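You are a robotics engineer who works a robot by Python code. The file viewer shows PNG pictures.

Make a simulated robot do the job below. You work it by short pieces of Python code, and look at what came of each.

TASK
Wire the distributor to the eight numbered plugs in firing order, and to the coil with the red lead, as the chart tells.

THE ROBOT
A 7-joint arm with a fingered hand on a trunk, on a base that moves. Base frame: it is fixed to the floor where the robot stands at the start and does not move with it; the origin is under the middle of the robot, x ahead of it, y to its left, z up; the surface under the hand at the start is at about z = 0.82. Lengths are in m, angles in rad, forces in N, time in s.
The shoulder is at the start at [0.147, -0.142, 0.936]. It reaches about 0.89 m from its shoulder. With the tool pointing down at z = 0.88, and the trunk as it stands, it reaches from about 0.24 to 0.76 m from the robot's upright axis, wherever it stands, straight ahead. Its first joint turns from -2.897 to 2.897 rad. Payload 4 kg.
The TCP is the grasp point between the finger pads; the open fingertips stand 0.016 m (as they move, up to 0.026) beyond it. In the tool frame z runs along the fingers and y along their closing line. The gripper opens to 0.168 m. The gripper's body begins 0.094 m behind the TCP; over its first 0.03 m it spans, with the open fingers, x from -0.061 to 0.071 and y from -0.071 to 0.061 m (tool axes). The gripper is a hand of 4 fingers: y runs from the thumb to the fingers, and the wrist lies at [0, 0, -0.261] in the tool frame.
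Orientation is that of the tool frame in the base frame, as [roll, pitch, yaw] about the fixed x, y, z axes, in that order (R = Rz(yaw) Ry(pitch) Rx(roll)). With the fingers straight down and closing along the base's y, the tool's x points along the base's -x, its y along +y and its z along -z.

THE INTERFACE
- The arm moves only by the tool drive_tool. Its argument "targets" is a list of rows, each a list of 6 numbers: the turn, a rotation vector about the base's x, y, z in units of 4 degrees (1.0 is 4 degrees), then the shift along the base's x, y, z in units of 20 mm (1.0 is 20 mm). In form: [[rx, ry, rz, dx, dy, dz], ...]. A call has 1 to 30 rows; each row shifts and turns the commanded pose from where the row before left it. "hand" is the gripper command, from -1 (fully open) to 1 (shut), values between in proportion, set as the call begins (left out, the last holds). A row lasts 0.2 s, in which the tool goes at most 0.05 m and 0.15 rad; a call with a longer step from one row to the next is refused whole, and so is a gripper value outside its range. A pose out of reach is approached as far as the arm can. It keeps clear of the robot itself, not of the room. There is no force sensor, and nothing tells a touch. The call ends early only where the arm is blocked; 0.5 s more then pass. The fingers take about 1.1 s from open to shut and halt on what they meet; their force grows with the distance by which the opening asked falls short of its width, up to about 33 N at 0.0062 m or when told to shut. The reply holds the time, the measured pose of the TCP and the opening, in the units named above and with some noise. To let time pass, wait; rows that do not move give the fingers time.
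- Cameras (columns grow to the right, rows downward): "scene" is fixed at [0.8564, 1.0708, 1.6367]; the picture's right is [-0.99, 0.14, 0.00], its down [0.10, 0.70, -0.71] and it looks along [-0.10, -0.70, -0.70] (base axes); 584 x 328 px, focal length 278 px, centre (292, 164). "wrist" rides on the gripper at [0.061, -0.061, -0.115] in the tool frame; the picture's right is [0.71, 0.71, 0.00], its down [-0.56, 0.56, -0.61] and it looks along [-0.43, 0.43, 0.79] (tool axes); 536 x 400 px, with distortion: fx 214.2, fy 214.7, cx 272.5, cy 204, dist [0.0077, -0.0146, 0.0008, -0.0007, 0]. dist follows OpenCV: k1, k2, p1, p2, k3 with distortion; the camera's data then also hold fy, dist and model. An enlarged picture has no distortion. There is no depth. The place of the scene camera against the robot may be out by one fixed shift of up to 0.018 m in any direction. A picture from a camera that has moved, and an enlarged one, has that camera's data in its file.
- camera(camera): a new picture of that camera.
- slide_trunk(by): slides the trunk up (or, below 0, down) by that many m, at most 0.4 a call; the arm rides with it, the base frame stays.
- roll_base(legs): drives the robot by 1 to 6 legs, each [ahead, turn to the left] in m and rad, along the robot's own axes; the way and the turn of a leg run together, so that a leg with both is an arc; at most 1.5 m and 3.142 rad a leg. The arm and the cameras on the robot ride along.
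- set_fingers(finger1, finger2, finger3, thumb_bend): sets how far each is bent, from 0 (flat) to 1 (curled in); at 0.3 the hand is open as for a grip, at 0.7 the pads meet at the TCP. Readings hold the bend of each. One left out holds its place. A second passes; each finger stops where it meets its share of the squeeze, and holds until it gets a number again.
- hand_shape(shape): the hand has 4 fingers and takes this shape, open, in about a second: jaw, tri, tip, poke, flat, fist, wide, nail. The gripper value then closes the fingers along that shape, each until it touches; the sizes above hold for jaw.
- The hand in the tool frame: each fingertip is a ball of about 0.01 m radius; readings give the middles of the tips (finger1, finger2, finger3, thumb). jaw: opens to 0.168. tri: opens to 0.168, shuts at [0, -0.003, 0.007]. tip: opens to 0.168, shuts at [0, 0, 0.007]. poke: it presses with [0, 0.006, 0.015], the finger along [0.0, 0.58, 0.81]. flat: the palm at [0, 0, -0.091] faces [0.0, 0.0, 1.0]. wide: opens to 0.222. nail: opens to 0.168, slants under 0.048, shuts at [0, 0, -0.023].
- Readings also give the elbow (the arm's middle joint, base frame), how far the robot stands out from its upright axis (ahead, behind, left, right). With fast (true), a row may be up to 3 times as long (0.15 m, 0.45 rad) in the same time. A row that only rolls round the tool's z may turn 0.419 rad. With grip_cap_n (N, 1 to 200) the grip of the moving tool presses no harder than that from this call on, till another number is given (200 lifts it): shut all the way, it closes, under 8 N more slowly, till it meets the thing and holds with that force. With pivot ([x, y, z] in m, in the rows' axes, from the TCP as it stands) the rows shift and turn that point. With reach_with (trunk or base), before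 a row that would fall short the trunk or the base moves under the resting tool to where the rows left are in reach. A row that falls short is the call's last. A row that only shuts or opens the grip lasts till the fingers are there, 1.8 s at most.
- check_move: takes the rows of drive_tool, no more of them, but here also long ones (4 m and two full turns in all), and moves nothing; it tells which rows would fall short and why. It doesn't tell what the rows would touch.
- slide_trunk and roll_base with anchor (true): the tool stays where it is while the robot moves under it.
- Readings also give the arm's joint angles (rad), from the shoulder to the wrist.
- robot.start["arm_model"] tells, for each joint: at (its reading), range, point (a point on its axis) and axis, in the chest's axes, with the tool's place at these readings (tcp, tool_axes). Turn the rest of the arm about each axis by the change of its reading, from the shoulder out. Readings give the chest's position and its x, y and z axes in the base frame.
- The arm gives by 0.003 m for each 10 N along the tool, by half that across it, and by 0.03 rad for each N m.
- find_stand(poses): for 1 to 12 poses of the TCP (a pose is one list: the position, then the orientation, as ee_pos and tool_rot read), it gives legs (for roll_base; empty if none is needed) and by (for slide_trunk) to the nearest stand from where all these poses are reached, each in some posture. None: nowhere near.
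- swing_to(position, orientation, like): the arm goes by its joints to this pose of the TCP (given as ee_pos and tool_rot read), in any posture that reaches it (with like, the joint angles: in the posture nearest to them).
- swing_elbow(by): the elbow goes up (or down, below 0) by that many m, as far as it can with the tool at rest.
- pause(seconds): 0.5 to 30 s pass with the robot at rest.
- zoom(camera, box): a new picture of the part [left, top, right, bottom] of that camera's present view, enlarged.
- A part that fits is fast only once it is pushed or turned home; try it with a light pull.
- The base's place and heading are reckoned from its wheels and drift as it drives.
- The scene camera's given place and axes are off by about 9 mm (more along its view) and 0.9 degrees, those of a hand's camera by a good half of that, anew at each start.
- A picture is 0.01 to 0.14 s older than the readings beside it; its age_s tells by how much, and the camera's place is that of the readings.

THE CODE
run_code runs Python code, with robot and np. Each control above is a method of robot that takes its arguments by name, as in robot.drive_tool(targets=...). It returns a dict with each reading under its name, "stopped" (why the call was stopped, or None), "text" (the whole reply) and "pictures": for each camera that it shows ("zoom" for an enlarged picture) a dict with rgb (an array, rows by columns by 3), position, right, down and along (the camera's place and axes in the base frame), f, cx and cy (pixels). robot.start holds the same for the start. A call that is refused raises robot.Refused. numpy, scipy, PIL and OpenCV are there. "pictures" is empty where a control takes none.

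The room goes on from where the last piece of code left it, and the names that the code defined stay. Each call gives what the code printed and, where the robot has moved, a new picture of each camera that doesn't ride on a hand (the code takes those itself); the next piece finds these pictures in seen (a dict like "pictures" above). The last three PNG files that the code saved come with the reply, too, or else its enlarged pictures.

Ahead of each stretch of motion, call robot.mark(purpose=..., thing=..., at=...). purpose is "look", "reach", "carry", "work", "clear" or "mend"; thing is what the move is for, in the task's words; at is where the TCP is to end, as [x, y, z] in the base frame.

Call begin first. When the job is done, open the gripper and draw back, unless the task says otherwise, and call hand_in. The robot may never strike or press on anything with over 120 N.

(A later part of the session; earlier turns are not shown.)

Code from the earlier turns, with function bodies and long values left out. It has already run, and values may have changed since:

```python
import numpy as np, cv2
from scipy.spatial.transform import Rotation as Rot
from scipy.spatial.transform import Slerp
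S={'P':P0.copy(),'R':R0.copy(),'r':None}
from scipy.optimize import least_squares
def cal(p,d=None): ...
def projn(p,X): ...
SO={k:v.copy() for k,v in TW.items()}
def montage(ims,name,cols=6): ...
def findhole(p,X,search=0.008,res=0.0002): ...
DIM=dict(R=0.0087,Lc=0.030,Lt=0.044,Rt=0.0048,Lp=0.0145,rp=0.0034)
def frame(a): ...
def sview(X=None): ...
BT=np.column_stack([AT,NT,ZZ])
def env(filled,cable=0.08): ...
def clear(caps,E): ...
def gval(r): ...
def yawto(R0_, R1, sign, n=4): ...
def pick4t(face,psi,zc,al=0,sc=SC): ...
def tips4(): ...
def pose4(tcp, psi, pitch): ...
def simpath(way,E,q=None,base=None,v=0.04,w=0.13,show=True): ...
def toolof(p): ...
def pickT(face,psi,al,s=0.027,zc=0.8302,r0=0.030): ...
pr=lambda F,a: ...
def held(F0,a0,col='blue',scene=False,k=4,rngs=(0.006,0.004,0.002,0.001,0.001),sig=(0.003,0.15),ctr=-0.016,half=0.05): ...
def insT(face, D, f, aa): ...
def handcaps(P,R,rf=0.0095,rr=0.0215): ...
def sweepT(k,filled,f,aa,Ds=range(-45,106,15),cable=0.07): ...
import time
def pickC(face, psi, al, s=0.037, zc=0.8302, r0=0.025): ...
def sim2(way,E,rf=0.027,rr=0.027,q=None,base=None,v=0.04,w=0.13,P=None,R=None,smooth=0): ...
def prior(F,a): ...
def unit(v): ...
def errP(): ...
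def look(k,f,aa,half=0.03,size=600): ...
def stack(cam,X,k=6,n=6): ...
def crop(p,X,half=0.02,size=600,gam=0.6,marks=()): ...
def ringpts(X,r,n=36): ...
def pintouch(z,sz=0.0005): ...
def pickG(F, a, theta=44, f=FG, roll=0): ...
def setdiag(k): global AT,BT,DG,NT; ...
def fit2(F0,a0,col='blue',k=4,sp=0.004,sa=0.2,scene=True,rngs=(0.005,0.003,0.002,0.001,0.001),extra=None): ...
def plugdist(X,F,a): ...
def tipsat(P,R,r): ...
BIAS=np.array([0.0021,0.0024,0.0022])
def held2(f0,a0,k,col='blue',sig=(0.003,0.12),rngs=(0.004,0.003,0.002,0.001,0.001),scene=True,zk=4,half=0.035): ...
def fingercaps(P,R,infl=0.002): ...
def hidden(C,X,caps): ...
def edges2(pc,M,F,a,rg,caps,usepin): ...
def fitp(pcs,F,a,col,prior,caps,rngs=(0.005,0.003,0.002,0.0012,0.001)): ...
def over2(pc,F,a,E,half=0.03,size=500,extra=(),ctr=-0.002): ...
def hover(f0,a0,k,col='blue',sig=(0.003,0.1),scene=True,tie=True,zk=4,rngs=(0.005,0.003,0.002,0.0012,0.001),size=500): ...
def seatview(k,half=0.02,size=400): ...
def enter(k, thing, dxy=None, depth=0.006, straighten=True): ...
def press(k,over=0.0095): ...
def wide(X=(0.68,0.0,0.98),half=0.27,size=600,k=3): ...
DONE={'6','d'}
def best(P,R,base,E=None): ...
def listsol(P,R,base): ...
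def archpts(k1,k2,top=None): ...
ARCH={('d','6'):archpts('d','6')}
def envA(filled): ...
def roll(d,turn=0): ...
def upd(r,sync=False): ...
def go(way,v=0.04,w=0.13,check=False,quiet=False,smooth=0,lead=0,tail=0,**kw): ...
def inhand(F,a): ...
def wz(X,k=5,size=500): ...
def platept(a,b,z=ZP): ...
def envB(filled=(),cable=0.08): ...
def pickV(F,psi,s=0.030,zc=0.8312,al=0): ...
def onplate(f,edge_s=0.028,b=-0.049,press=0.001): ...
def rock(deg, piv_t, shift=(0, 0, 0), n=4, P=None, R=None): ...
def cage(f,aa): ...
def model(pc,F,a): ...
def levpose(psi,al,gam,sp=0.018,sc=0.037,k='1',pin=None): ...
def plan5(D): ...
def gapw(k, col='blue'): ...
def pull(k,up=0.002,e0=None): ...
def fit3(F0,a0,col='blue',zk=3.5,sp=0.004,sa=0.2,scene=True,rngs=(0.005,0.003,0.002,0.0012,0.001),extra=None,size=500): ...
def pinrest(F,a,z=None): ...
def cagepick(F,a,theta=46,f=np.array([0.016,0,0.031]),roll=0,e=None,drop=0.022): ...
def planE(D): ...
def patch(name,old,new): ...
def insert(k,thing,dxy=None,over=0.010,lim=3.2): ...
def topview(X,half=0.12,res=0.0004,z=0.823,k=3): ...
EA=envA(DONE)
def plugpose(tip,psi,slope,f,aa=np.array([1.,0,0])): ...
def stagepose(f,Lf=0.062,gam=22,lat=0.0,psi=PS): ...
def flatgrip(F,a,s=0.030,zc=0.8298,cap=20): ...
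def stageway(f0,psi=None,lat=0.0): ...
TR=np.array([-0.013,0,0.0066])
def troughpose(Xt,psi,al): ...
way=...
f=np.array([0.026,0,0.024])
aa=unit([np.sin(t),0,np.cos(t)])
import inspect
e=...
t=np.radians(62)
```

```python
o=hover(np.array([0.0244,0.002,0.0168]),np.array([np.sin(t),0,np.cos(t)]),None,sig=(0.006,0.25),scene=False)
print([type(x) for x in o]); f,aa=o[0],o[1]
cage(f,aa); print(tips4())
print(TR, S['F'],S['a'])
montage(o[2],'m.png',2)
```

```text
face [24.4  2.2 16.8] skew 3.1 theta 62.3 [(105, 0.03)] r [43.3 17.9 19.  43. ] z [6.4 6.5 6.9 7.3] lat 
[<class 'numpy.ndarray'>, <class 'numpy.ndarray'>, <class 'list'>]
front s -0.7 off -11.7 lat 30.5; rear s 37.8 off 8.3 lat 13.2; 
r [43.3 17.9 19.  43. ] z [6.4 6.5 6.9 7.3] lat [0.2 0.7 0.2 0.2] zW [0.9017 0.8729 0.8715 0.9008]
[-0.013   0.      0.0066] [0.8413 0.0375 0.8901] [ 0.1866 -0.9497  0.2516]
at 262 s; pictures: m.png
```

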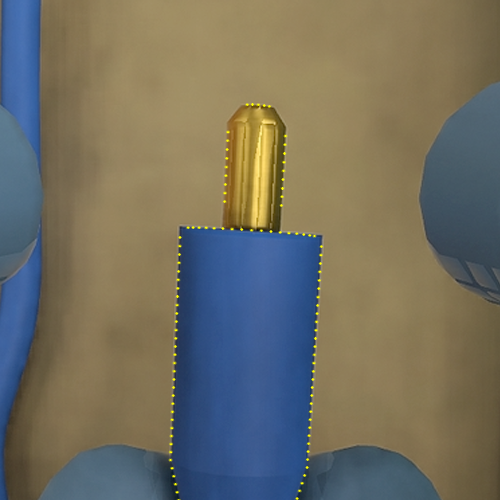

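```python
for al,z in ((54,0.862),(58,0.866),(52,0.858)):
    Pt,Rt=troughpose(np.array([0.835,0.072,z]),283,al)
    print(al,Pt); sim2([(Pt,Rt,0.03)],EA,rf=0.043,rr=0.018)
    print(' lowest hand capsule z',min(min(c[0][2],c[1][2])-c[2] for c in handcaps(Pt,Rt,0.043,0.018)))
print(handcaps(Pt,Rt,0.043,0.018)[:3])
print(robot.start['arm_model'])
```

```text
54 [0.8355 0.0698 0.8764]
rows 2 unreached 0 margin 0.18 skel 0.16 arm (0.046, 'link1', 'tcoil') hand (0.0102, 'prox2', 'plate', array([0.834, 0.065, 0.882])) q [-0.22 -0.53  1.11  1.36  1.29  0.76 -2.74]
 lowest hand capsule z 0.8347611749224901
58 [0.8353 0.0707 0.8805]
rows 3 unreached 0 margin 0.09 skel 0.149 arm (0.046, 'link1', 'tcoil') hand (0.01, 'prox2', 'plate', array([0.834, 0.065, 0.882])) q [-0.28 -0.49  1.17  1.3   1.38  0.73 -2.8 ]
 lowest hand capsule z 0.8379932314364876
52 [0.8356 0.0693 0.8723]
rows 2 unreached 0 margin 0.23 skel 0.166 arm (0.047, 'link1', 'tcoil') hand (0.0107, 'prox2', 'plate', array([0.834, 0.065, 0.881])) q [-0.2  -0.55  1.08  1.39  1.24  0.76 -2.71]
 lowest hand capsule z 0.8311741495583511
[(array([0.792 , 0.1167, 0.9565]), array([0.7972, 0.07  , 0.9269]), 0.012, 'prox1'), (array([0.7972, 0.07  , 0.9269]), array([0.8176, 0.0565, 0.8917]), 0.0105, 'dist1'), (array([0.8176, 0.0565, 0.8917]), array([0.8244, 0.052 , 0.88  ]), 0.0115, 'tip1')]
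{'at': [1.02049, -1.24861, -0.19373, 1.37253, -0.00367, 1.96297, -1.33919], 'range': [[-2.86234, 2.86234], [-2.35619, 2.35619], [-1.46608, 2.05949], [0.03491, 2.56563], [-1.46608, 1.46608], [-2.00713, 2.00713], [-3.00197, 3.00197]], 'point': [[0.06, 0.0, -0.1597], [0.1468, -0.1415, -0.0797], [0.1468, -0.1415, 0.0001], [0.132, -0.1449, 0.2644], [0.309, -0.1038, 0.3784], [0.3764, -0.0879, 0.407], [0.3764, -0.088, 0.337]], 'axis': [[0.0, 0.0, -1.0], [0.0, 0.0, -1.0], [-0.2261, 0.9741, 0.0], [-0.2261, 0.9741, 0.0], [0.3722, 0.0864, -0.9241], [-0.2294, 0.9733, -0.0014], [0.0003, -0.0014, -1.0]], 'slides': [False, False, False, False, False, False, False], 'tcp': [0.3764, -0.0883, 0.1462], 'tool_axes': [[-1.0, 0.0, -0.0003], [0.0, 1.0, -0.0014], [0.0003, -0.0014, -1.0]]}
at 262 s; pictures: none, as the robot has not moved
```

```python
Pt,Rt=troughpose(np.array([0.836,0.072,0.861]),283,54)
robot.mark(purpose='reach',thing='blue lead plug for distributor tower f',at=list(map(float,Pt)))
go([(Pt-errP(),Rt,0.01)],w=0.08)
t=np.radians(48)
f,aa,ims=hover(np.array([0.021,0.002,0.025]),np.array([np.sin(t),0,np.cos(t)]),None,sig=(0.006,0.25),scene=False)
cage(f,aa); print(S['F'],S['a']); montage(ims,'m.png',2)
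```

```text
t 263.2 pos [0.8371 0.0713 0.8744] err mm [1.4 4.3 2.2] deg [-0.01  0.3   0.28] q [-0.23 -0.52  1.11  1.36  1.28  0.75 -2.75] base [ 0.2083 -0.0005  0.0025  1.1035] bend [0.54, 0.66, 0.66, 0.54]

face [22.   0.5 26.5] skew 0.4 theta 49.1 [(110, 0.03)] r [43.3 17.9 19.  43. ] z [6.4 6.5 6.9 7.3] lat 
front s 6.4 off -20.5 lat 30.5; rear s 39.3 off 7.8 lat 13.2; 
[0.8447 0.0364 0.8777] [ 0.218  -0.9487  0.2291]
at 263 s; pictures: scene, m.png
```

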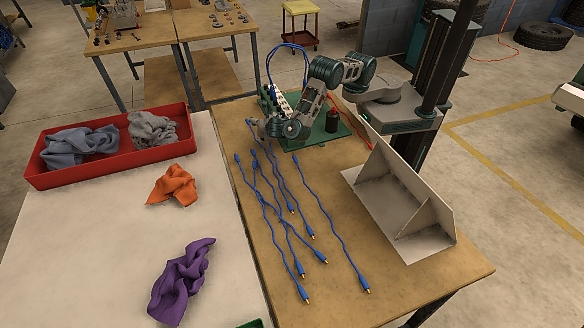

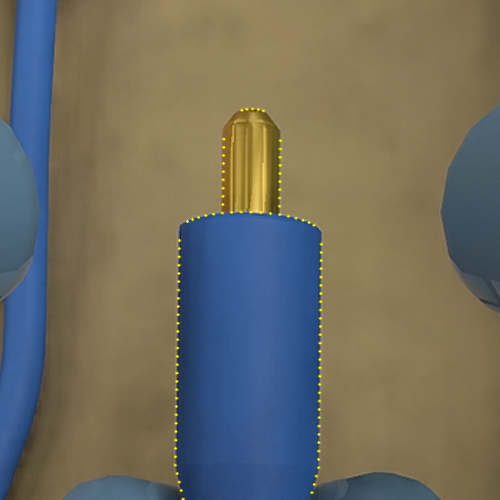

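```python
r=robot.set_fingers(finger1=0.66,thumb_bend=0.66); upd(r); print(tips4())
f,aa,ims=hover(f,aa,None,sig=(0.004,0.15),scene=False); cage(f,aa); montage(ims,'m.png',2)
```

```text
r [19.6 19.  19.  17.8] z [8.1 6.9 6.9 7.7] lat [ 0.  -0.2  0.2  0.3] zW [0.8801 0.8586 0.8585 0.8794]

face [17.6  1.1 29.2] skew 1.3 theta 43.0 [(48, 0.1)] r [19.6 19.  19.  17.8] z [8.1 6.9 6.9 7.7] lat 
front s 18.5 off -11.4 lat 13.1; rear s 37.6 off 7.6 lat 13.3;
at 265 s; pictures: scene, m.png
```

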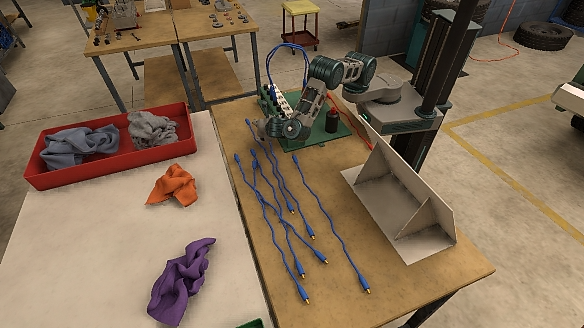

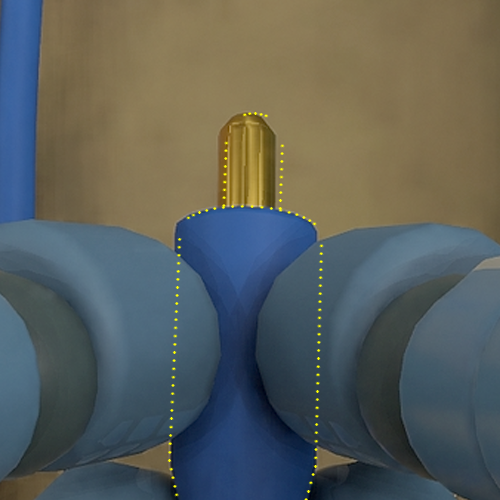

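```python
go([(S['P']+[0,0,0.0005],S['R'],0.002)],hand=1.0,grip_cap_n=15,tail=3,quiet=True)
f,aa,ims=hover(np.array([0.018,0.0,0.029]),aa,None,sig=(0.003,0.12),scene=False); cage(f,aa); 
W0=wide((0.75,0.15,0.9),half=0.42,k=2,size=700)
montage(ims+[W0],'m.png',2)
print(SO['f'],SO['7'])
for D in (70,80,90,100,110):
    Pi,Ri=insT(SO['f']+[0,0,0.0235],D,f,aa)
    Pj,_=insT(SO['f'],D,f,aa)
    print(D,Pi,clear(handcaps(Pj,Ri,0.019,0.019),EA),clear(handcaps(Pj,Ri,0.028,0.028),EA)); listsol(Pi,Ri,S['base'])
```

```text
face [14.7  0.1 31.3] skew 0.4 theta 35.7 [(41, 0.06)] r [14.8 15.2 16.5 14.6] z [6.8 7.1 6.1 6.4] lat 
front s 22.6 off -10.8 lat 10.5; rear s 35.3 off 6.8 lat 11.0; 
[ 0.6036 -0.1388  0.9573] [ 0.7901 -0.163   0.9295]
70 [ 0.6014 -0.1447  1.0148] (0.006930039168643386, 'tip3', 'Pe') (0.00433755319613038, 'tip1', 'tg')
80 [ 0.6024 -0.145   1.0148] (0.004063022756064474, 'tip3', 'Pe') (0.0022522473020972662, 'tip3', 'Pe')
90 [ 0.6035 -0.1451  1.0148] (0.0017172092868417872, 'tip3', 'Pe') (-0.002127290355299535, 'tip3', 'Pe')
100 [ 0.6046 -0.145   1.0148] (-0.00013340248194910163, 'tip3', 'Pe') (-0.0059146768688562576, 'tip3', 'Pe')
110 [ 0.6057 -0.1447  1.0148] (-0.001211889224056727, 'tip3', 'Pe') (-0.007971543459158677, 'tip3', 'Pe')
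at 266 s; pictures: scene, m.png
```

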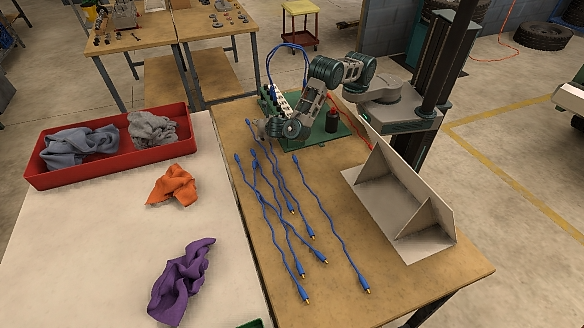

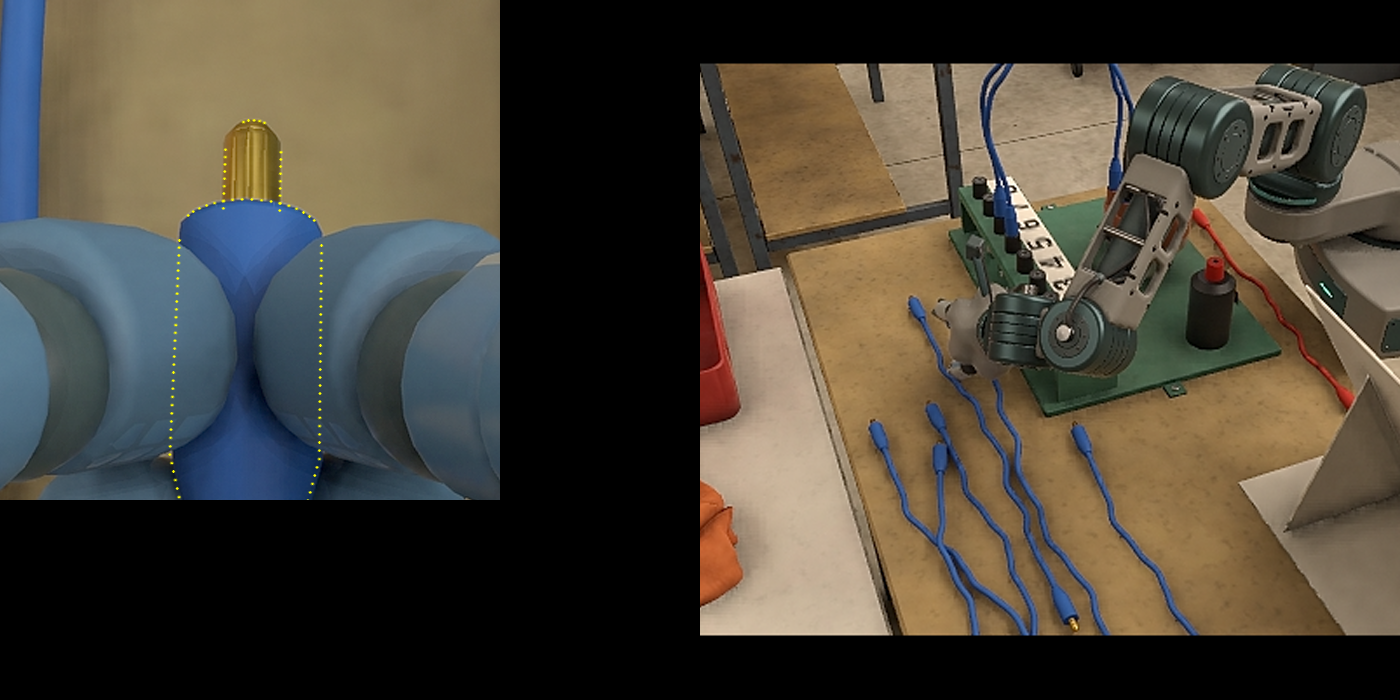

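```python
print(ARCH.keys() if isinstance(ARCH,dict) else ARCH)
for D in (40,50,60,70,80,90):
    Pi,Ri=insT(SO['f']+[0,0,0.0235],D,f,aa)
    Pj,_=insT(SO['f'],D,f,aa)
    print(D,Pi,clear(handcaps(Pj,Ri,0.016,0.016),EA),clear(handcaps(Pj,Ri,0.026,0.026),EA)); print(listsol(Pi,Ri,S['base']))
```

```text
dict_keys([('d', '6'), ('e', '5')])
40 [ 0.5987 -0.1428  1.0148] (0.007259178331970876, 'tip2', 'Pe') (0.005097200823762169, 'tip2', 'Pe')
-0.8:0.06 -0.6:0.21 -0.4:0.34 -0.2:0.37 -0.0:0.23 0.2:0.10 1.4:0.04 1.6:0.15 1.8:0.28 2.0:0.42 2.2:0.56
50 [ 0.5995 -0.1436  1.0148] (0.00988889565067087, 'tip2', 'Pe') (0.00523014036133607, 'tip1', 'tg')
-0.6:0.13 -0.4:0.25 -0.2:0.34 -0.0:0.33 0.2:0.20 0.4:0.09 0.6:0.02 1.2:0.05 1.4:0.14 1.6:0.26 1.8:0.39 2.0:0.54 2.2:0.65
60 [ 0.6004 -0.1442  1.0148] (0.01011429192207787, 'tip1', 'tg') (0.005122984425262454, 'tip1', 'tg')
-0.4:0.11 -0.2:0.26 -0.0:0.35 0.2:0.29 0.4:0.19 0.6:0.12 0.8:0.09 1.0:0.10 1.2:0.16 1.4:0.25 1.6:0.38 1.8:0.52 2.0:0.56 2.2:0.51
70 [ 0.6014 -0.1447  1.0148] (0.008033301746574403, 'tip3', 'Pe') (0.0051728190459424915, 'tip1', 'tg')
-0.2:0.15 -0.0:0.30 0.2:0.37 0.4:0.28 0.6:0.21 0.8:0.19 1.0:0.21 1.2:0.28 1.4:0.38 1.6:0.50 1.8:0.47 2.0:0.43 2.2:0.34
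80 [ 0.6024 -0.145   1.0148] (0.005701806139328119, 'tip3', 'Pe') (0.002171891259961244, 'tip3', 'Pe')
-0.0:0.22 0.2:0.33 0.4:0.37 0.6:0.31 0.8:0.29 1.0:0.32 1.2:0.40 1.4:0.42 1.6:0.40 1.8:0.34 2.0:0.24 2.2:0.03
90 [ 0.6035 -0.1451  1.0148] (0.0037645003894124056, 'tip3', 'Pe') (-0.0013694068730653267, 'tip3', 'Pe')
-0.0:0.12 0.2:0.29 0.4:0.35 0.6:0.36 0.8:0.37 1.0:0.36 1.2:0.35 1.4:0.32 1.6:0.27 1.8:0.15
at 266 s; pictures: none, as the robot has not moved
```

```python
Pi,Ri=insT(SO['f']+[0,0,0.0235],68,f,aa)
R0=S['R']; Rv=pickV(np.zeros(3),275,al=5)[1]; R1=pickV(np.zeros(3),280,al=35)[1]
sl=Slerp([0,1],Rot.from_matrix([Rv,Ri]))
wayf=[(np.array([0.835,0.085,0.93]),pickV(np.zeros(3),283,al=46)[1],0.025),
 (np.array([0.79,0.12,1.0]),pickV(np.zeros(3),278,al=28)[1],0.04),
 (np.array([0.68,0.11,1.05]),pickV(np.zeros(3),270,al=12)[1],0.04),
 (np.array([0.575,0.04,1.06]),pickV(np.zeros(3),262,al=0)[1],0.04),
 (np.array([0.535,-0.05,1.06]),pickV(np.zeros(3),256,al=-8)[1],0.04),
 (np.array([0.54,-0.14,1.055]),pickV(np.zeros(3),250,al=-22)[1],0.035),
 (Pi+[-0.015,-0.02,0.03],Ri,0.025),(Pi-BIAS+[0,0,0.003],Ri,0.012)]
q=sim2(wayf,EA,rf=0.016,rr=0.016,smooth=1)
for i in range(1,len(wayf)+1): sim2(wayf[:i],EA,rf=0.016,rr=0.016)
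go(wayf,check=True,smooth=1)
```

```text
rows 15 unreached 0 margin 0.16 skel 0.166 arm (0.046, 'link1', 'tcoil') hand (0.0148, 'tip3', 'Pe', array([ 0.599, -0.147,  1.016])) q [ 1.29 -0.54  0.01  2.27 -0.97  0.85 -1.97]
rows 2 unreached 0 margin 0.16 skel 0.165 arm (0.046, 'link1', 'tcoil') hand (0.0209, 'prox2', 'plate', array([0.835, 0.076, 0.901])) q [-0.2  -0.53  0.89  1.41  1.26  0.85 -2.84]
rows 4 unreached 0 margin 0.16 skel 0.166 arm (0.046, 'link1', 'tcoil') hand (0.0209, 'prox2', 'plate', array([0.835, 0.077, 0.906])) q [-0.14 -0.6   0.55  1.49  1.17  1.14 -2.82]
rows 7 unreached 0 margin 0.16 skel 0.166 arm (0.046, 'link1', 'tcoil') hand (0.0209, 'prox2', 'plate', array([0.835, 0.078, 0.906])) q [ 0.15 -0.94  0.02  1.91  0.63  1.32 -2.17]
rows 9 unreached 0 margin 0.16 skel 0.166 arm (0.046, 'link1', 'tcoil') hand (0.0209, 'prox2', 'plate', array([0.835, 0.078, 0.907])) q [ 0.38 -0.96 -0.54  2.33  0.    1.36 -1.63]
rows 10 unreached 0 margin 0.16 skel 0.166 arm (0.046, 'link1', 'tcoil') hand (0.0211, 'prox2', 'plate', array([0.835, 0.078, 0.908])) q [ 0.85 -0.85 -0.65  2.41 -0.55  1.31 -1.57]
rows 12 unreached 0 margin 0.16 skel 0.166 arm (0.046, 'link1', 'tcoil') hand (0.0212, 'prox2', 'plate', array([0.835, 0.078, 0.908])) q [ 1.3  -0.65 -0.33  2.3  -0.94  1.11 -1.79]
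rows 14 unreached 0 margin 0.16 skel 0.166 arm (0.046, 'link1', 'tcoil') hand (0.0211, 'prox2', 'plate', array([0.835, 0.078, 0.908])) q [ 1.35 -0.52  0.    2.18 -1.12  0.94 -1.86]
rows 15 unreached 0 margin 0.16 skel 0.166 arm (0.046, 'link1', 'tcoil') hand (0.0148, 'tip3', 'Pe', array([ 0.599, -0.147,  1.016])) q [ 1.31 -0.57  0.02  2.26 -0.97  0.85 -1.97]
23 every row is in reach
fingertips at the last pose, as now bent (base frame): [[0.59, -0.145, 1.007], [0.596, -0.128, 1.02], [0.618, -0.136, 1.021], [0.61, -0.153, 1.008]]
at 266 s; pictures: scene
```

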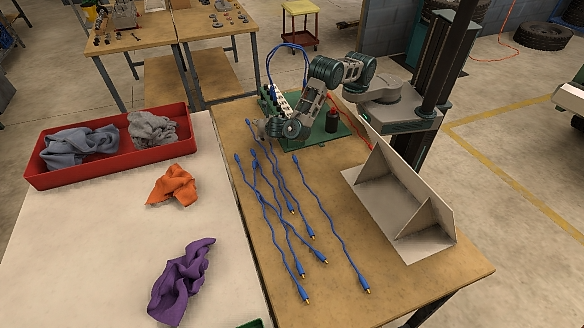

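```python
robot.mark(purpose='carry',thing='blue lead plug to distributor tower f',at=list(map(float,Pi)))
go(wayf[:3],smooth=1,w=0.11)
f,aa,ims=hover(f,aa,None,sig=(0.003,0.12),scene=False); cage(f,aa); 
W0=wide((0.72,0.15,0.95),half=0.35,k=2,size=700)
montage(ims+[W0],'m.png',2)
```

```text
t 268.5 pos [0.6837 0.112  1.054 ] err mm [3.7 2.  4. ] deg [-0.44 -0.23  0.49] q [-0.08 -0.63 -0.05  1.97  0.68  1.3  -2.3 ] base [ 0.2085 -0.0005  0.0025  1.1037] bend [0.68, 0.67, 0.67, 0.66]

face [15.1 -0.  29.1] skew 0.3 theta 33.6 [(42, 0.06)] r [15.1 15.2 16.5 14.6] z [5.4 7.1 6.1 6.4] lat 
front s 22.0 off -8.9 lat 10.7; rear s 33.4 off 9.6 lat 11.0;
at 270 s; pictures: scene, m.png
```

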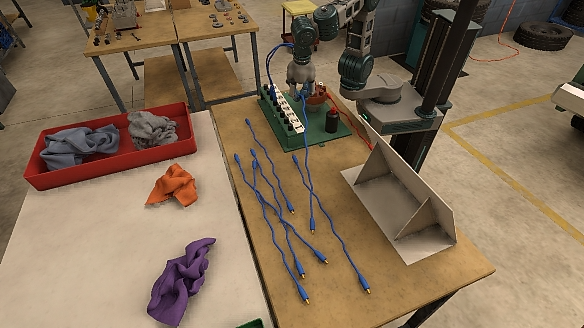

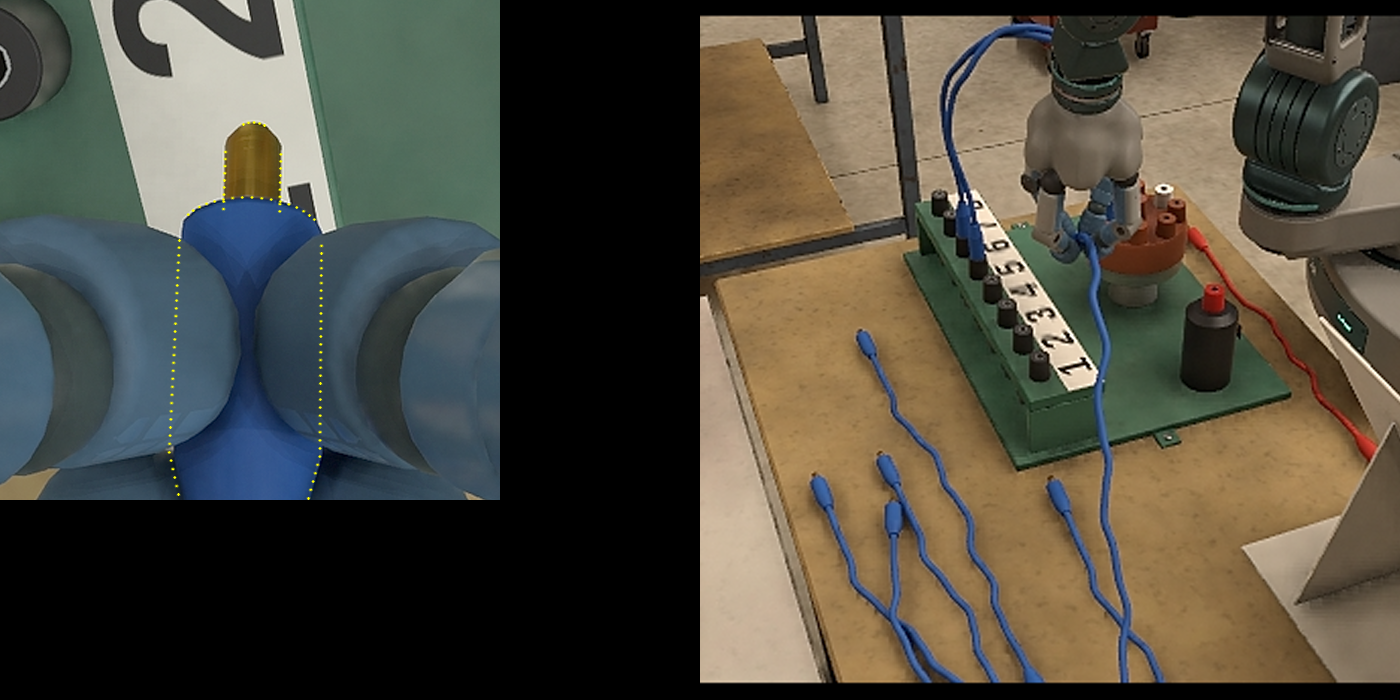

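```python
t=np.radians(34.5); f=np.array([0.015,0,0.030]); aa=np.array([np.sin(t),0,np.cos(t)])
Pi,Ri=insT(SO['f']+[0,0,0.0235],68,f,aa)
way=wayf[3:6]+[(Pi+[-0.015,-0.02,0.03],Ri,0.025),(Pi-BIAS+[0,0,0.002],Ri,0.012)]
go(way,smooth=1,w=0.11)
f,aa,ims=hover(f,aa,'f'); cage(f,aa)
W0=wide((0.66,0.1,0.95),half=0.35,k=2,size=500)
montage(ims+[W0],'m.png',3)
```

```text
t 275.7 pos [ 0.6017 -0.1434  1.016 ] err mm [2.  2.1 2.2] deg [-0.07 -0.08  0.38] q [ 1.12 -0.29 -0.06  2.34 -0.97  0.9  -2.03] base [ 0.2082 -0.0009  0.0025  1.104 ] bend [0.68, 0.67, 0.67, 0.66]
wrist hole off [-1.8  3.5] sc 91; scene hole off [-2.  -8.8] sc 25; 
face [11.  -1.2 36.3] skew 5.1 theta 24.7 [(20, 0.18), (22, 0.44)] r [14.1 15.2 16.5 14.6] z [5.2 7.1 6.1 6.4] lat 
tip-hole [2.3 8.3 8.8] lean [-1.  10.7]
front s 28.0 off -11.6 lat 10.6; rear s 36.1 off 7.9 lat 11.0;
at 276 s; pictures: scene, m.png
```

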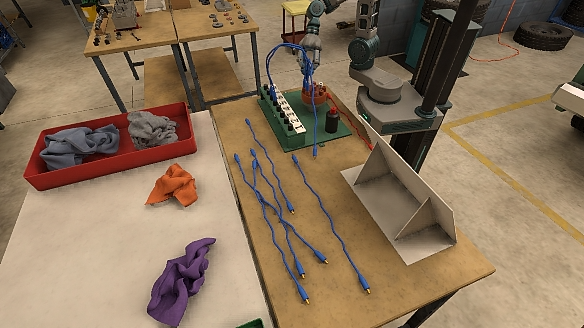

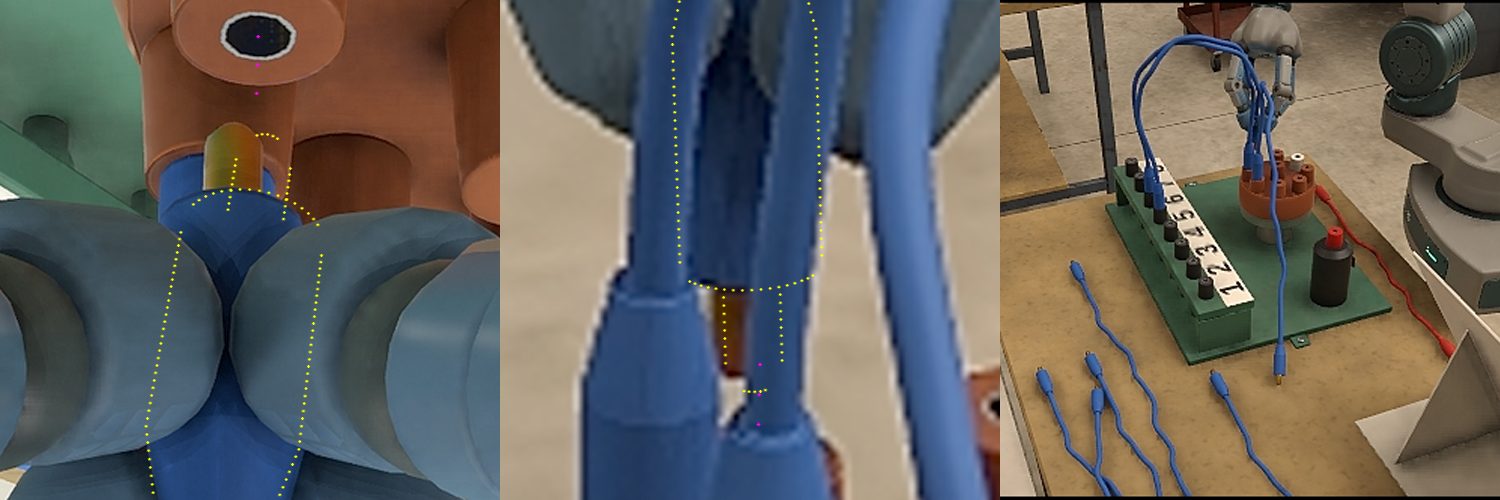

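```python
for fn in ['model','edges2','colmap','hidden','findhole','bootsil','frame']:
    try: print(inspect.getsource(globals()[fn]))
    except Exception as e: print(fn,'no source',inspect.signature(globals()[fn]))
import dis
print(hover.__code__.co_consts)
t=np.radians(34.5); f=np.array([0.015,0,0.030]); aa=np.array([np.sin(t),0,np.cos(t)])
B=S['Rm']@BT; F0=S['Pm']+B@f; a0=B@aa
pw=stack('wrist',F0+0.008*a0,k=5,n=4); ps=stack('scene',F0,n=4)
montage([over2(cal(pw),F0,a0,None,half=0.025,size=700,extra=[SO['f']],ctr=0.008),over2(cal(ps),F0,a0,None,half=0.025,size=700,extra=[SO['f']],ctr=0.008)],'m.png',2)
```

```text
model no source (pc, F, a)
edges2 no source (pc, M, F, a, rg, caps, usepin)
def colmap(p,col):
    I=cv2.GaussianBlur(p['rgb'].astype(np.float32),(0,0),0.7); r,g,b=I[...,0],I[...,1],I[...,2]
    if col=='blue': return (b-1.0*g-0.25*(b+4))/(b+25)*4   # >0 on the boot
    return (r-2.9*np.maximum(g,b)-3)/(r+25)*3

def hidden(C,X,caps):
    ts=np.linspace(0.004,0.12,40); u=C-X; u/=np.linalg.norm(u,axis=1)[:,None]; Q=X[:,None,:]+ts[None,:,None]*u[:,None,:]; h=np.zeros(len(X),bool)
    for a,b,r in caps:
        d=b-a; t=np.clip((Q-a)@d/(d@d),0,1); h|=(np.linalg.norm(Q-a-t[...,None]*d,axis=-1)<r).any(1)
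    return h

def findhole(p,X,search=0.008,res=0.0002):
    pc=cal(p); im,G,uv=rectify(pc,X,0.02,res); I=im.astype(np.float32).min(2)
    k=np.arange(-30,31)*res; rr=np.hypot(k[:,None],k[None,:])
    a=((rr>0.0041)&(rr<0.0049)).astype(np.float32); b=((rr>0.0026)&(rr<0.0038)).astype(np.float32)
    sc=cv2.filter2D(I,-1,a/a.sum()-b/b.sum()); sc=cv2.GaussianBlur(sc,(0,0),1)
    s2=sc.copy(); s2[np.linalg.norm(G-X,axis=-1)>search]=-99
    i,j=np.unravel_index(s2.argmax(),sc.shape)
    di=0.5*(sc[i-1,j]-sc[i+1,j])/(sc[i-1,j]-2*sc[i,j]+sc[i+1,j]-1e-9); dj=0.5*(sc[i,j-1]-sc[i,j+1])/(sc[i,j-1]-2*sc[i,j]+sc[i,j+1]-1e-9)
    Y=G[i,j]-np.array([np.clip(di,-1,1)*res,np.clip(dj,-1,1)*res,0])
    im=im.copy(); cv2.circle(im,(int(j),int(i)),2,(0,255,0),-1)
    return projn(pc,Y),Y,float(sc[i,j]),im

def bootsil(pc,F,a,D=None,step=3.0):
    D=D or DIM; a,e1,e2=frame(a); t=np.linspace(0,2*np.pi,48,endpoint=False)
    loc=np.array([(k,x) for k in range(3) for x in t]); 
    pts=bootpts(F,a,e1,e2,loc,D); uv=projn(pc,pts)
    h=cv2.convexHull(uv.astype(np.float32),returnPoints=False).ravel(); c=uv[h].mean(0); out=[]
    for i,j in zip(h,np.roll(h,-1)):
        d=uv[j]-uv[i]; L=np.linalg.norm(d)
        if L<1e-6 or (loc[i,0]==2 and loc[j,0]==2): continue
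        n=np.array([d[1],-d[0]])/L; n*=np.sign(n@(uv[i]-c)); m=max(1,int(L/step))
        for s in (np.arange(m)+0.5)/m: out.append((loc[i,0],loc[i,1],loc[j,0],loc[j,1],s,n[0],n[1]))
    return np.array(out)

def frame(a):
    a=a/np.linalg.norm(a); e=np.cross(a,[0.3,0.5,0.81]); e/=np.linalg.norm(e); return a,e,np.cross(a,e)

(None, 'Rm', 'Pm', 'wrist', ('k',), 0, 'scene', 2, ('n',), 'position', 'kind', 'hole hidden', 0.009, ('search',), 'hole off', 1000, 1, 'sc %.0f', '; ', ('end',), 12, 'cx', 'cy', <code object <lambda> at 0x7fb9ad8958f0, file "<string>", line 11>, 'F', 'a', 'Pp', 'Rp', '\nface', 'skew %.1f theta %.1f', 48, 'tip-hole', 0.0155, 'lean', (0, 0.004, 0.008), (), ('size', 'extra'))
at 276 s; pictures: m.png
```

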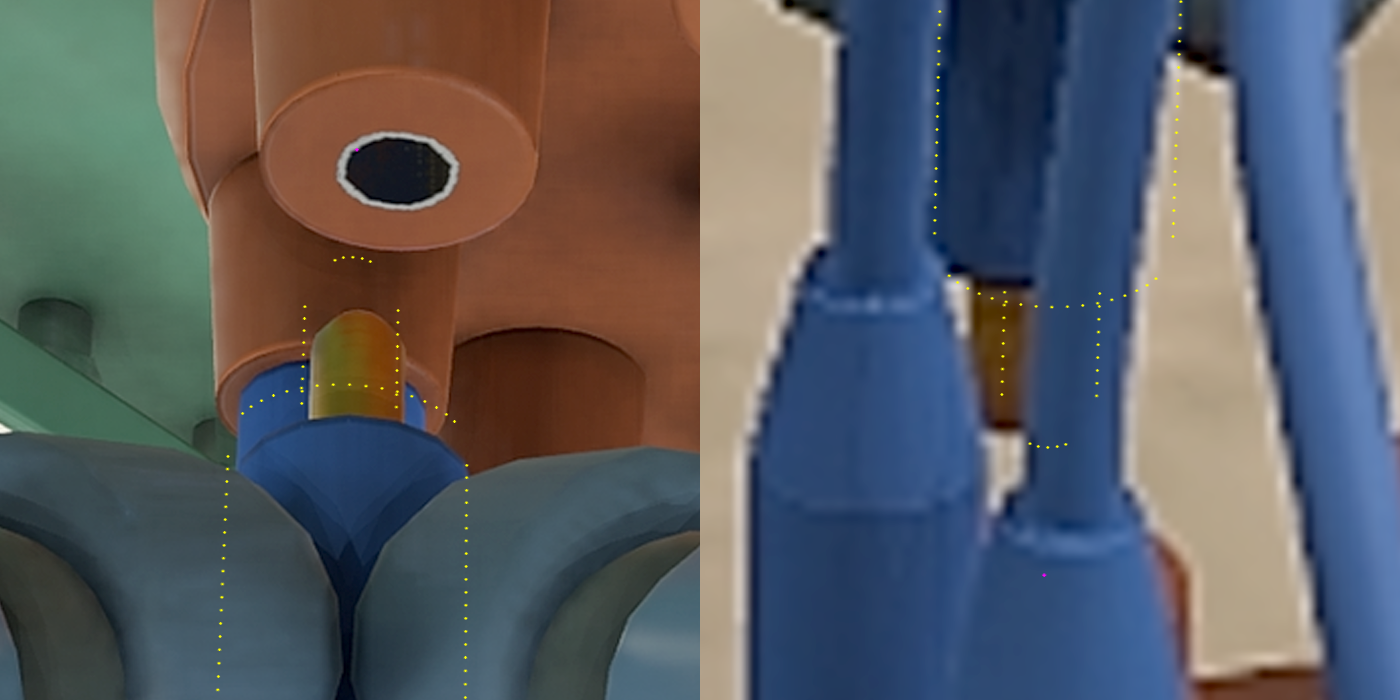

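```python
m=model(cal(pw),F0,a0); print(len(m),[getattr(x,'shape',x) for x in m]); print(DIM); print(m[1][:3], m[2][:5] if len(m)>2 else '')
from scipy.ndimage import map_coordinates
def gedges(pc,F,a,rg,caps,thr=6):
    X=model(pc,F,a)[0]; nn=model(pc,F,a)[1]; uv=projn(pc,X); ppm=pc['f']/((F-pc['position'])@pc['along'])
    n=nn if nn.shape[1]==2 else projn(pc,X+1e-4*nn)-uv; n=n/np.linalg.norm(n,axis=1)[:,None]
    I=cv2.GaussianBlur(pc['rgb'].astype(np.float32),(0,0),0.7); I=255*(I/255)**0.7
    ts=np.arange(-rg*ppm,rg*ppm+0.01,0.25); Q=uv[:,None,:]+ts[None,:,None]*n[:,None,:]
    V=np.stack([map_coordinates(I[...,c],[Q[...,1],Q[...,0]],order=1,mode='nearest') for c in range(3)],-1)
    G=np.linalg.norm(V[:,4:]-V[:,:-4],axis=-1); j=G.argmax(1); g=G.max(1); tt=ts[2:-2][j]
    k=np.where((g>thr)&(j>0)&(j<G.shape[1]-1)&~hidden(pc['position'],X,caps))[0]
    return k,uv[k]+tt[k,None]*n[k],n[k],ppm
def fitg(pcs,F,a,prior,caps,rngs=(0.0015,0.001,0.0007,0.0007)):
    F=np.array(F,float); a=unit(a)
    for rg in rngs:
        dat=[gedges(pc,F,a,rg,caps) for pc in pcs]; _,e1,e2=frame(a)
        unp=lambda x:(F+x[:3],unit(a+x[3]*e1*30+x[4]*e2*30))
        def rr(x):
            f_,a_=unp(x); return [((projn(pc,model(pc,f_,a_)[0][k])-E)*n).sum(1)/ppm for pc,(k,E,n,ppm) in zip(pcs,dat)]
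        def res(x):
            try: r=np.concatenate(rr(x))/(rg*0.2)
            except IndexError: r=np.full(sum(len(d[0]) for d in dat),5.)
            return np.r_[np.sign(r)*np.sqrt(np.log1p(r*r)),x/0.01,prior(*unp(x))]
        s=least_squares(res,np.zeros(5),x_scale=0.001,max_nfev=25); fin=rr(s.x); F,a=unp(s.x)
    return F,a,[(len(r),round(float(np.median(np.abs(r)))*1000,2)) for r in fin]
pc=cal(pw); Pp,Rp=toolof(pw); B=Rp@BT; caps=fingercaps(Pp,Rp,0.0005)
for th,ff in ((27,[0.0118,0.0,0.0295]),(29,[0.011,0,0.032]),(25,[0.0125,0,0.027])):
    t=np.radians(th); F0=Pp+B@np.array(ff); a0=B@np.array([np.sin(t),0,np.cos(t)])
    F,a,info=fitg([pc],F0,a0,lambda F,a:np.r_[(F-F0)/0.003,(a-a0)/0.1],caps)
    f=B.T@(F-Pp); aa=B.T@a; print(np.round(f*1000,1),'theta %.1f skew %.1f'%(np.degrees(np.arctan2(aa[0],aa[2])),np.degrees(np.arcsin(aa[1]))),info); cage(f,aa)
montage([over2(pc,F,a,None,half=0.025,size=700,extra=[SO['f']],ctr=0.008)],'m.png',2)
```

```text
3 [(128, 3), (128, 3), (128,)]
{'R': 0.0085, 'Lc': 0.028, 'Lt': 0.0431, 'Rt': 0.00475, 'Lp': 0.0155, 'rp': 0.003}
[[ 0.9062 -0.4229  0.0018]
 [-0.9062  0.4229 -0.0018]
 [ 0.9062 -0.4229  0.0018]] [0 0 0 0 0]
[13.6 -0.4 28.2] theta 27.3 skew -0.5 [(35, 0.04)]
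front s 21.7 off -6.9 lat 10.6; rear s 30.6 off 12.3 lat 11.0; 
[13.  -0.4 29.4] theta 27.6 skew -0.5 [(34, 0.04)]
front s 22.5 off -8.0 lat 10.6; rear s 31.5 off 11.1 lat 11.0; 
[14.1 -0.3 27. ] theta 27.1 skew -0.7 [(35, 0.05)]
front s 20.8 off -5.8 lat 10.6; rear s 29.7 off 13.4 lat 11.0;
at 276 s; pictures: m.png
```

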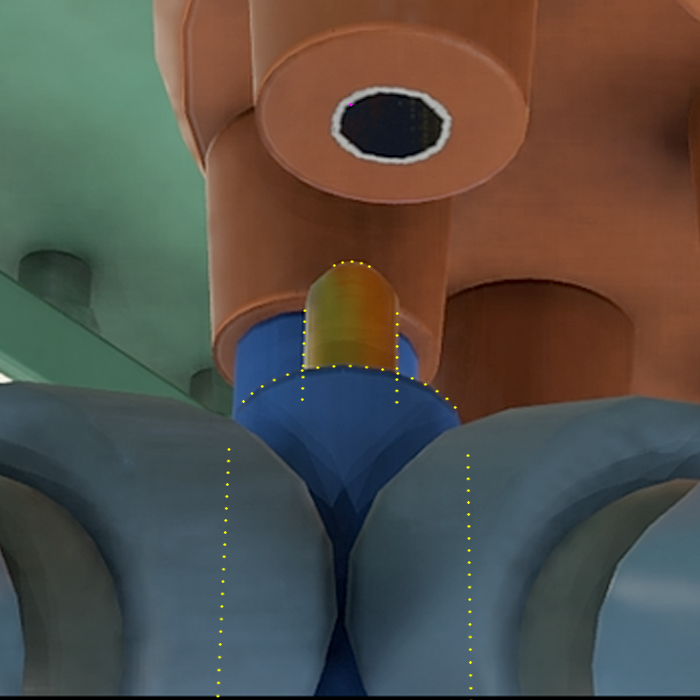

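```python
ps=stack('scene',SO['f']+[-0.01,0,0.01],n=8); pcS=cal(ps); ims=[]
for k in ['C','g','W','a','b','c']:
    uv,Y,sc,im=findhole(ps,SO[k],search=0.007); print(k,np.round((Y-SO[k])*1000,1),round(sc),'px',np.round(uv-projn(pcS,SO[k]),2))
print('ppm',pcS['f']/((SO['f']-pcS['position'])@pcS['along']))
for k in ['f']:
    uv,Y,sc,im=findhole(pw,SO[k],search=0.007); print(k,np.round((Y-SO[k])*1000,1),round(sc),'px',np.round(uv-projn(cal(pw),SO[k]),2))
montage([crop(ps,SO['f']+[-0.015,0,0.0],half=0.05,size=1000,marks=[SO[k] for k in 'CgWabcf']+[SO['e']+[0,0,0.0431],SO['d']+[0,0,0.0431]])],'m.png')
```

```text
C [0.  0.1 0. ] 67 px [0.01 0.09]
g [0.1 0.2 0. ] 58 px [-0.03  0.14]
W [0.1 0.2 0. ] 114 px [-0.06  0.13]
a [0.1 0.2 0. ] 61 px [-0.05  0.16]
b [-0.   0.3  0. ] 63 px [0.09 0.18]
c [0.1 0.3 0. ] 47 px [-0.04  0.23]
ppm 1245.920770694212
f [-1.8  3.5  0. ] 91 px [20.16 10.98]
at 276 s; pictures: m.png
```

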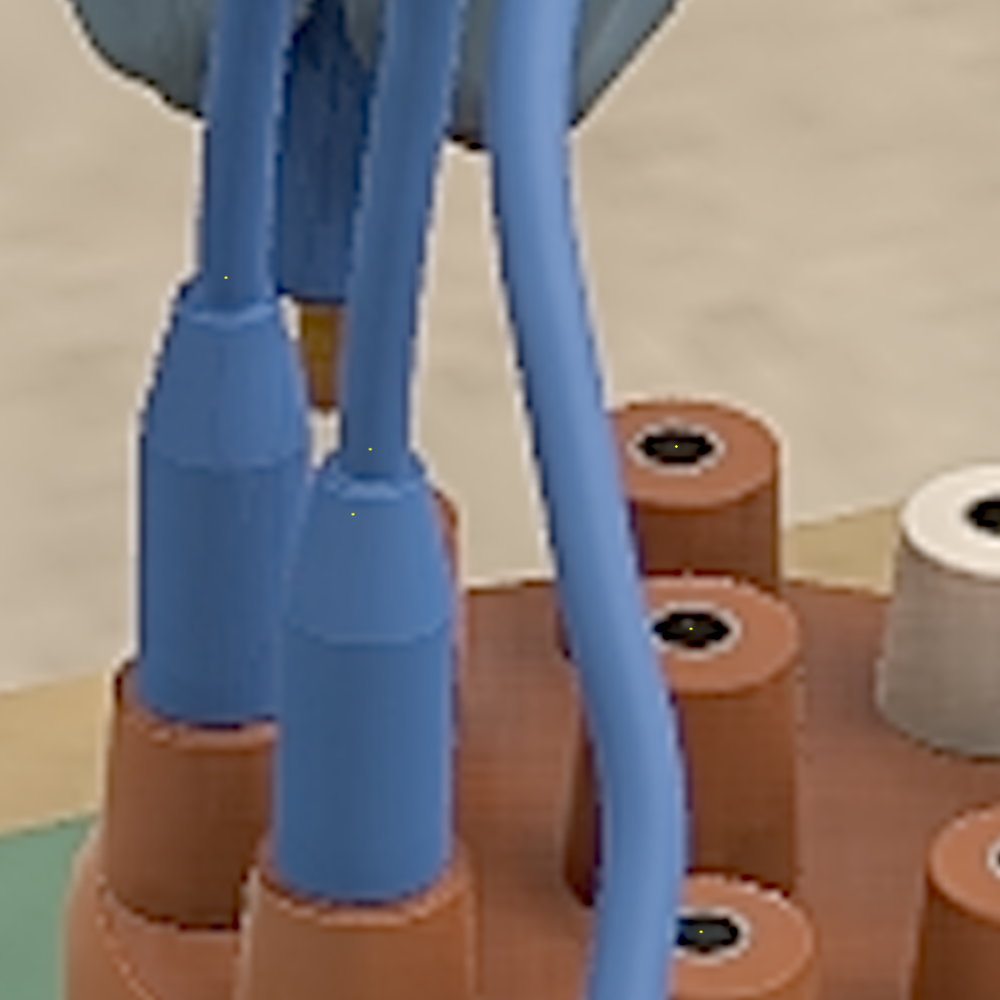

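```python
def plugcaps():
    o=[]
    for k in DONE: o+=[(SO[k]+[0,0,0.008],SO[k]+[0,0,0.024],0.0095),(SO[k]+[0,0,0.024],SO[k]+[0,0,0.04],0.0065),(SO[k]+[0,0,0.04],SO[k]+[0,0,0.09],0.004)]
    return o
def tiew(pw,k):
    pc=cal(pw); uv,Y,sc,im=findhole(pw,SO[k],search=0.008); d=uv-projn(pc,SO[k]); pc['cx']+=d[0]; pc['cy']+=d[1]; print('wrist hole off',np.round((Y-SO[k])*1000,1),round(sc)); return pc,Y-SO[k]
pc,dw=tiew(pw,'f')
t=np.radians(27.4); F0=Pp+B@np.array([0.0115,-0.0004,0.0325])-dw; a0=B@np.array([np.sin(t),-0.01,np.cos(t)])
capsw=fingercaps(Pp-dw,Rp,0.0005)
F,a,info=fitg([pc],F0,a0,lambda F,a:np.r_[(F-F0)/0.002,(a-a0)/0.05],capsw)
los=unit(F-pc['position']); ims=[]
for dl in (-0.003,0,0.003):
    ims.append(over2(pcS,F+dl*los,a,None,half=0.02,size=500,ctr=0.006)); print(dl,'tip-hole',np.round((F+dl*los+0.0155*a-SO['f'])*1000,1))
ims.append(over2(pc,F,a,None,half=0.025,size=500,extra=[SO['f']],ctr=0.008))
print(info,a,los); montage(ims,'m.png',2)
```

```text
wrist hole off [-1.8  3.5  0. ] 91
-0.003 tip-hole [ 2.  -2.  13.2]
0 tip-hole [ 3.1  0.3 11.7]
0.003 tip-hole [ 4.3  2.7 10.2]
[(35, 0.05)] [ 0.0628  0.0956 -0.9934] [ 0.3838  0.7841 -0.4878]
at 276 s; pictures: m.png
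```

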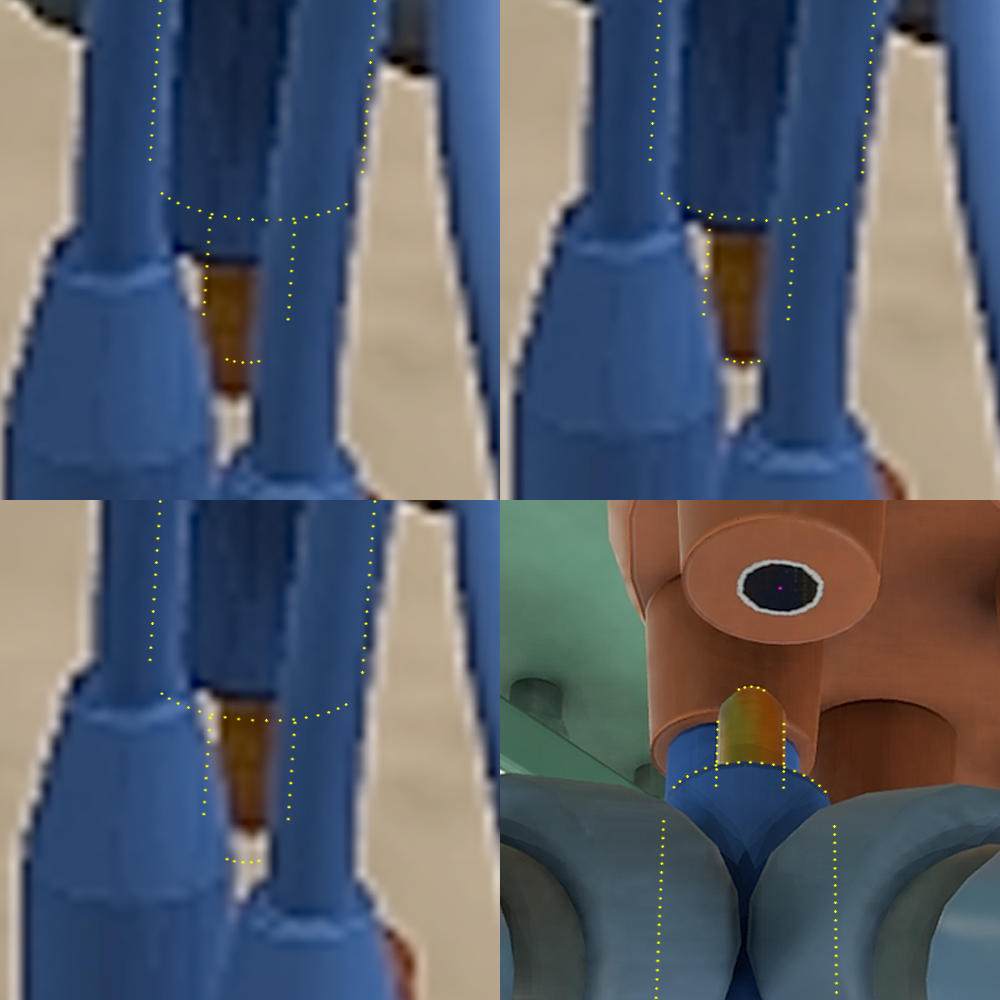

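```python
S['F']=F+0.0006*los; S['a']=a; S['Pp']=Pp-dw
f=B.T@(S['F']-S['Pp']); aa=B.T@a; print(f,aa); cage(f,aa)
for D in (50,56,62,68):
    Pj,Rj=insT(SO['f'],D,f,aa); print(D,clear(handcaps(Pj,Rj,0.015,0.015),EA),clear(handcaps(Pj,Rj,0.026,0.026),EA))
```

```text
[ 0.0119 -0.0003  0.0322] [ 0.4686 -0.0198  0.8832]
front s 24.3 off -10.4 lat 10.6; rear s 33.5 off 8.6 lat 11.0; 
50 (0.007095332472144351, 'tip2', 'Pe') (0.005264164264396853, 'tip2', 'Pe')
56 (0.00854854911417479, 'tip2', 'Pe') (0.007563031796665502, 'tip1', 'tg')
62 (0.00876173094997516, 'tip3', 'Pe') (0.0075694865379989165, 'tip1', 'tg')
68 (0.007229899199497625, 'tip3', 'Pe') (0.005878685054221577, 'tip3', 'Pe')
at 276 s; pictures: none, as the robot has not moved
```

```python
insert('f','blue lead plug into distributor tower f')
```

```text
entered, extra give mm 2.0 r [14.1 15.2 16.5 14.6] z [5.2 7.1 6.1 6.4] lat 
pressed, give mm 10.1 xy [2.6 1.5] r [13.4 14.9 16.2 14.2] z [4.2 6.6 6.  5.2] lat
at 279 s; pictures: scene, m.png
```

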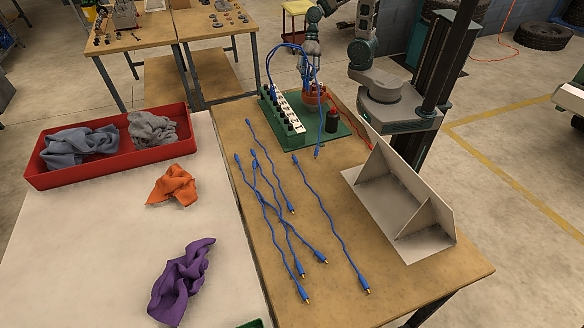

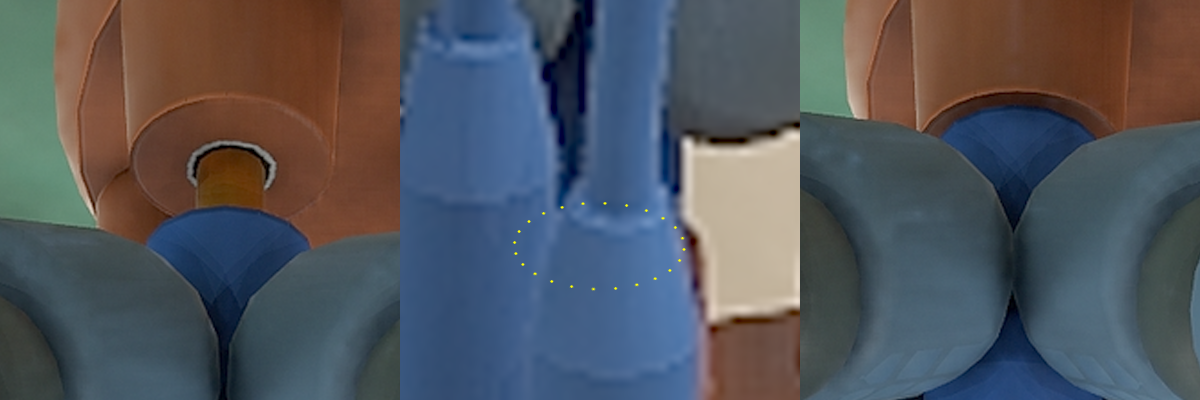

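```python
pull('f'); i1=gapw('f')
W0=wide((0.64,0.15,0.9),half=0.2,k=3,size=800)
montage([i1,W0],'m.png',2)
```

```text
pull, err z mm 1.4 r [13.3 14.9 16.2 14.5] z [7.4 6.6 6.  4.2] lat
at 280 s; pictures: scene, m.png
```

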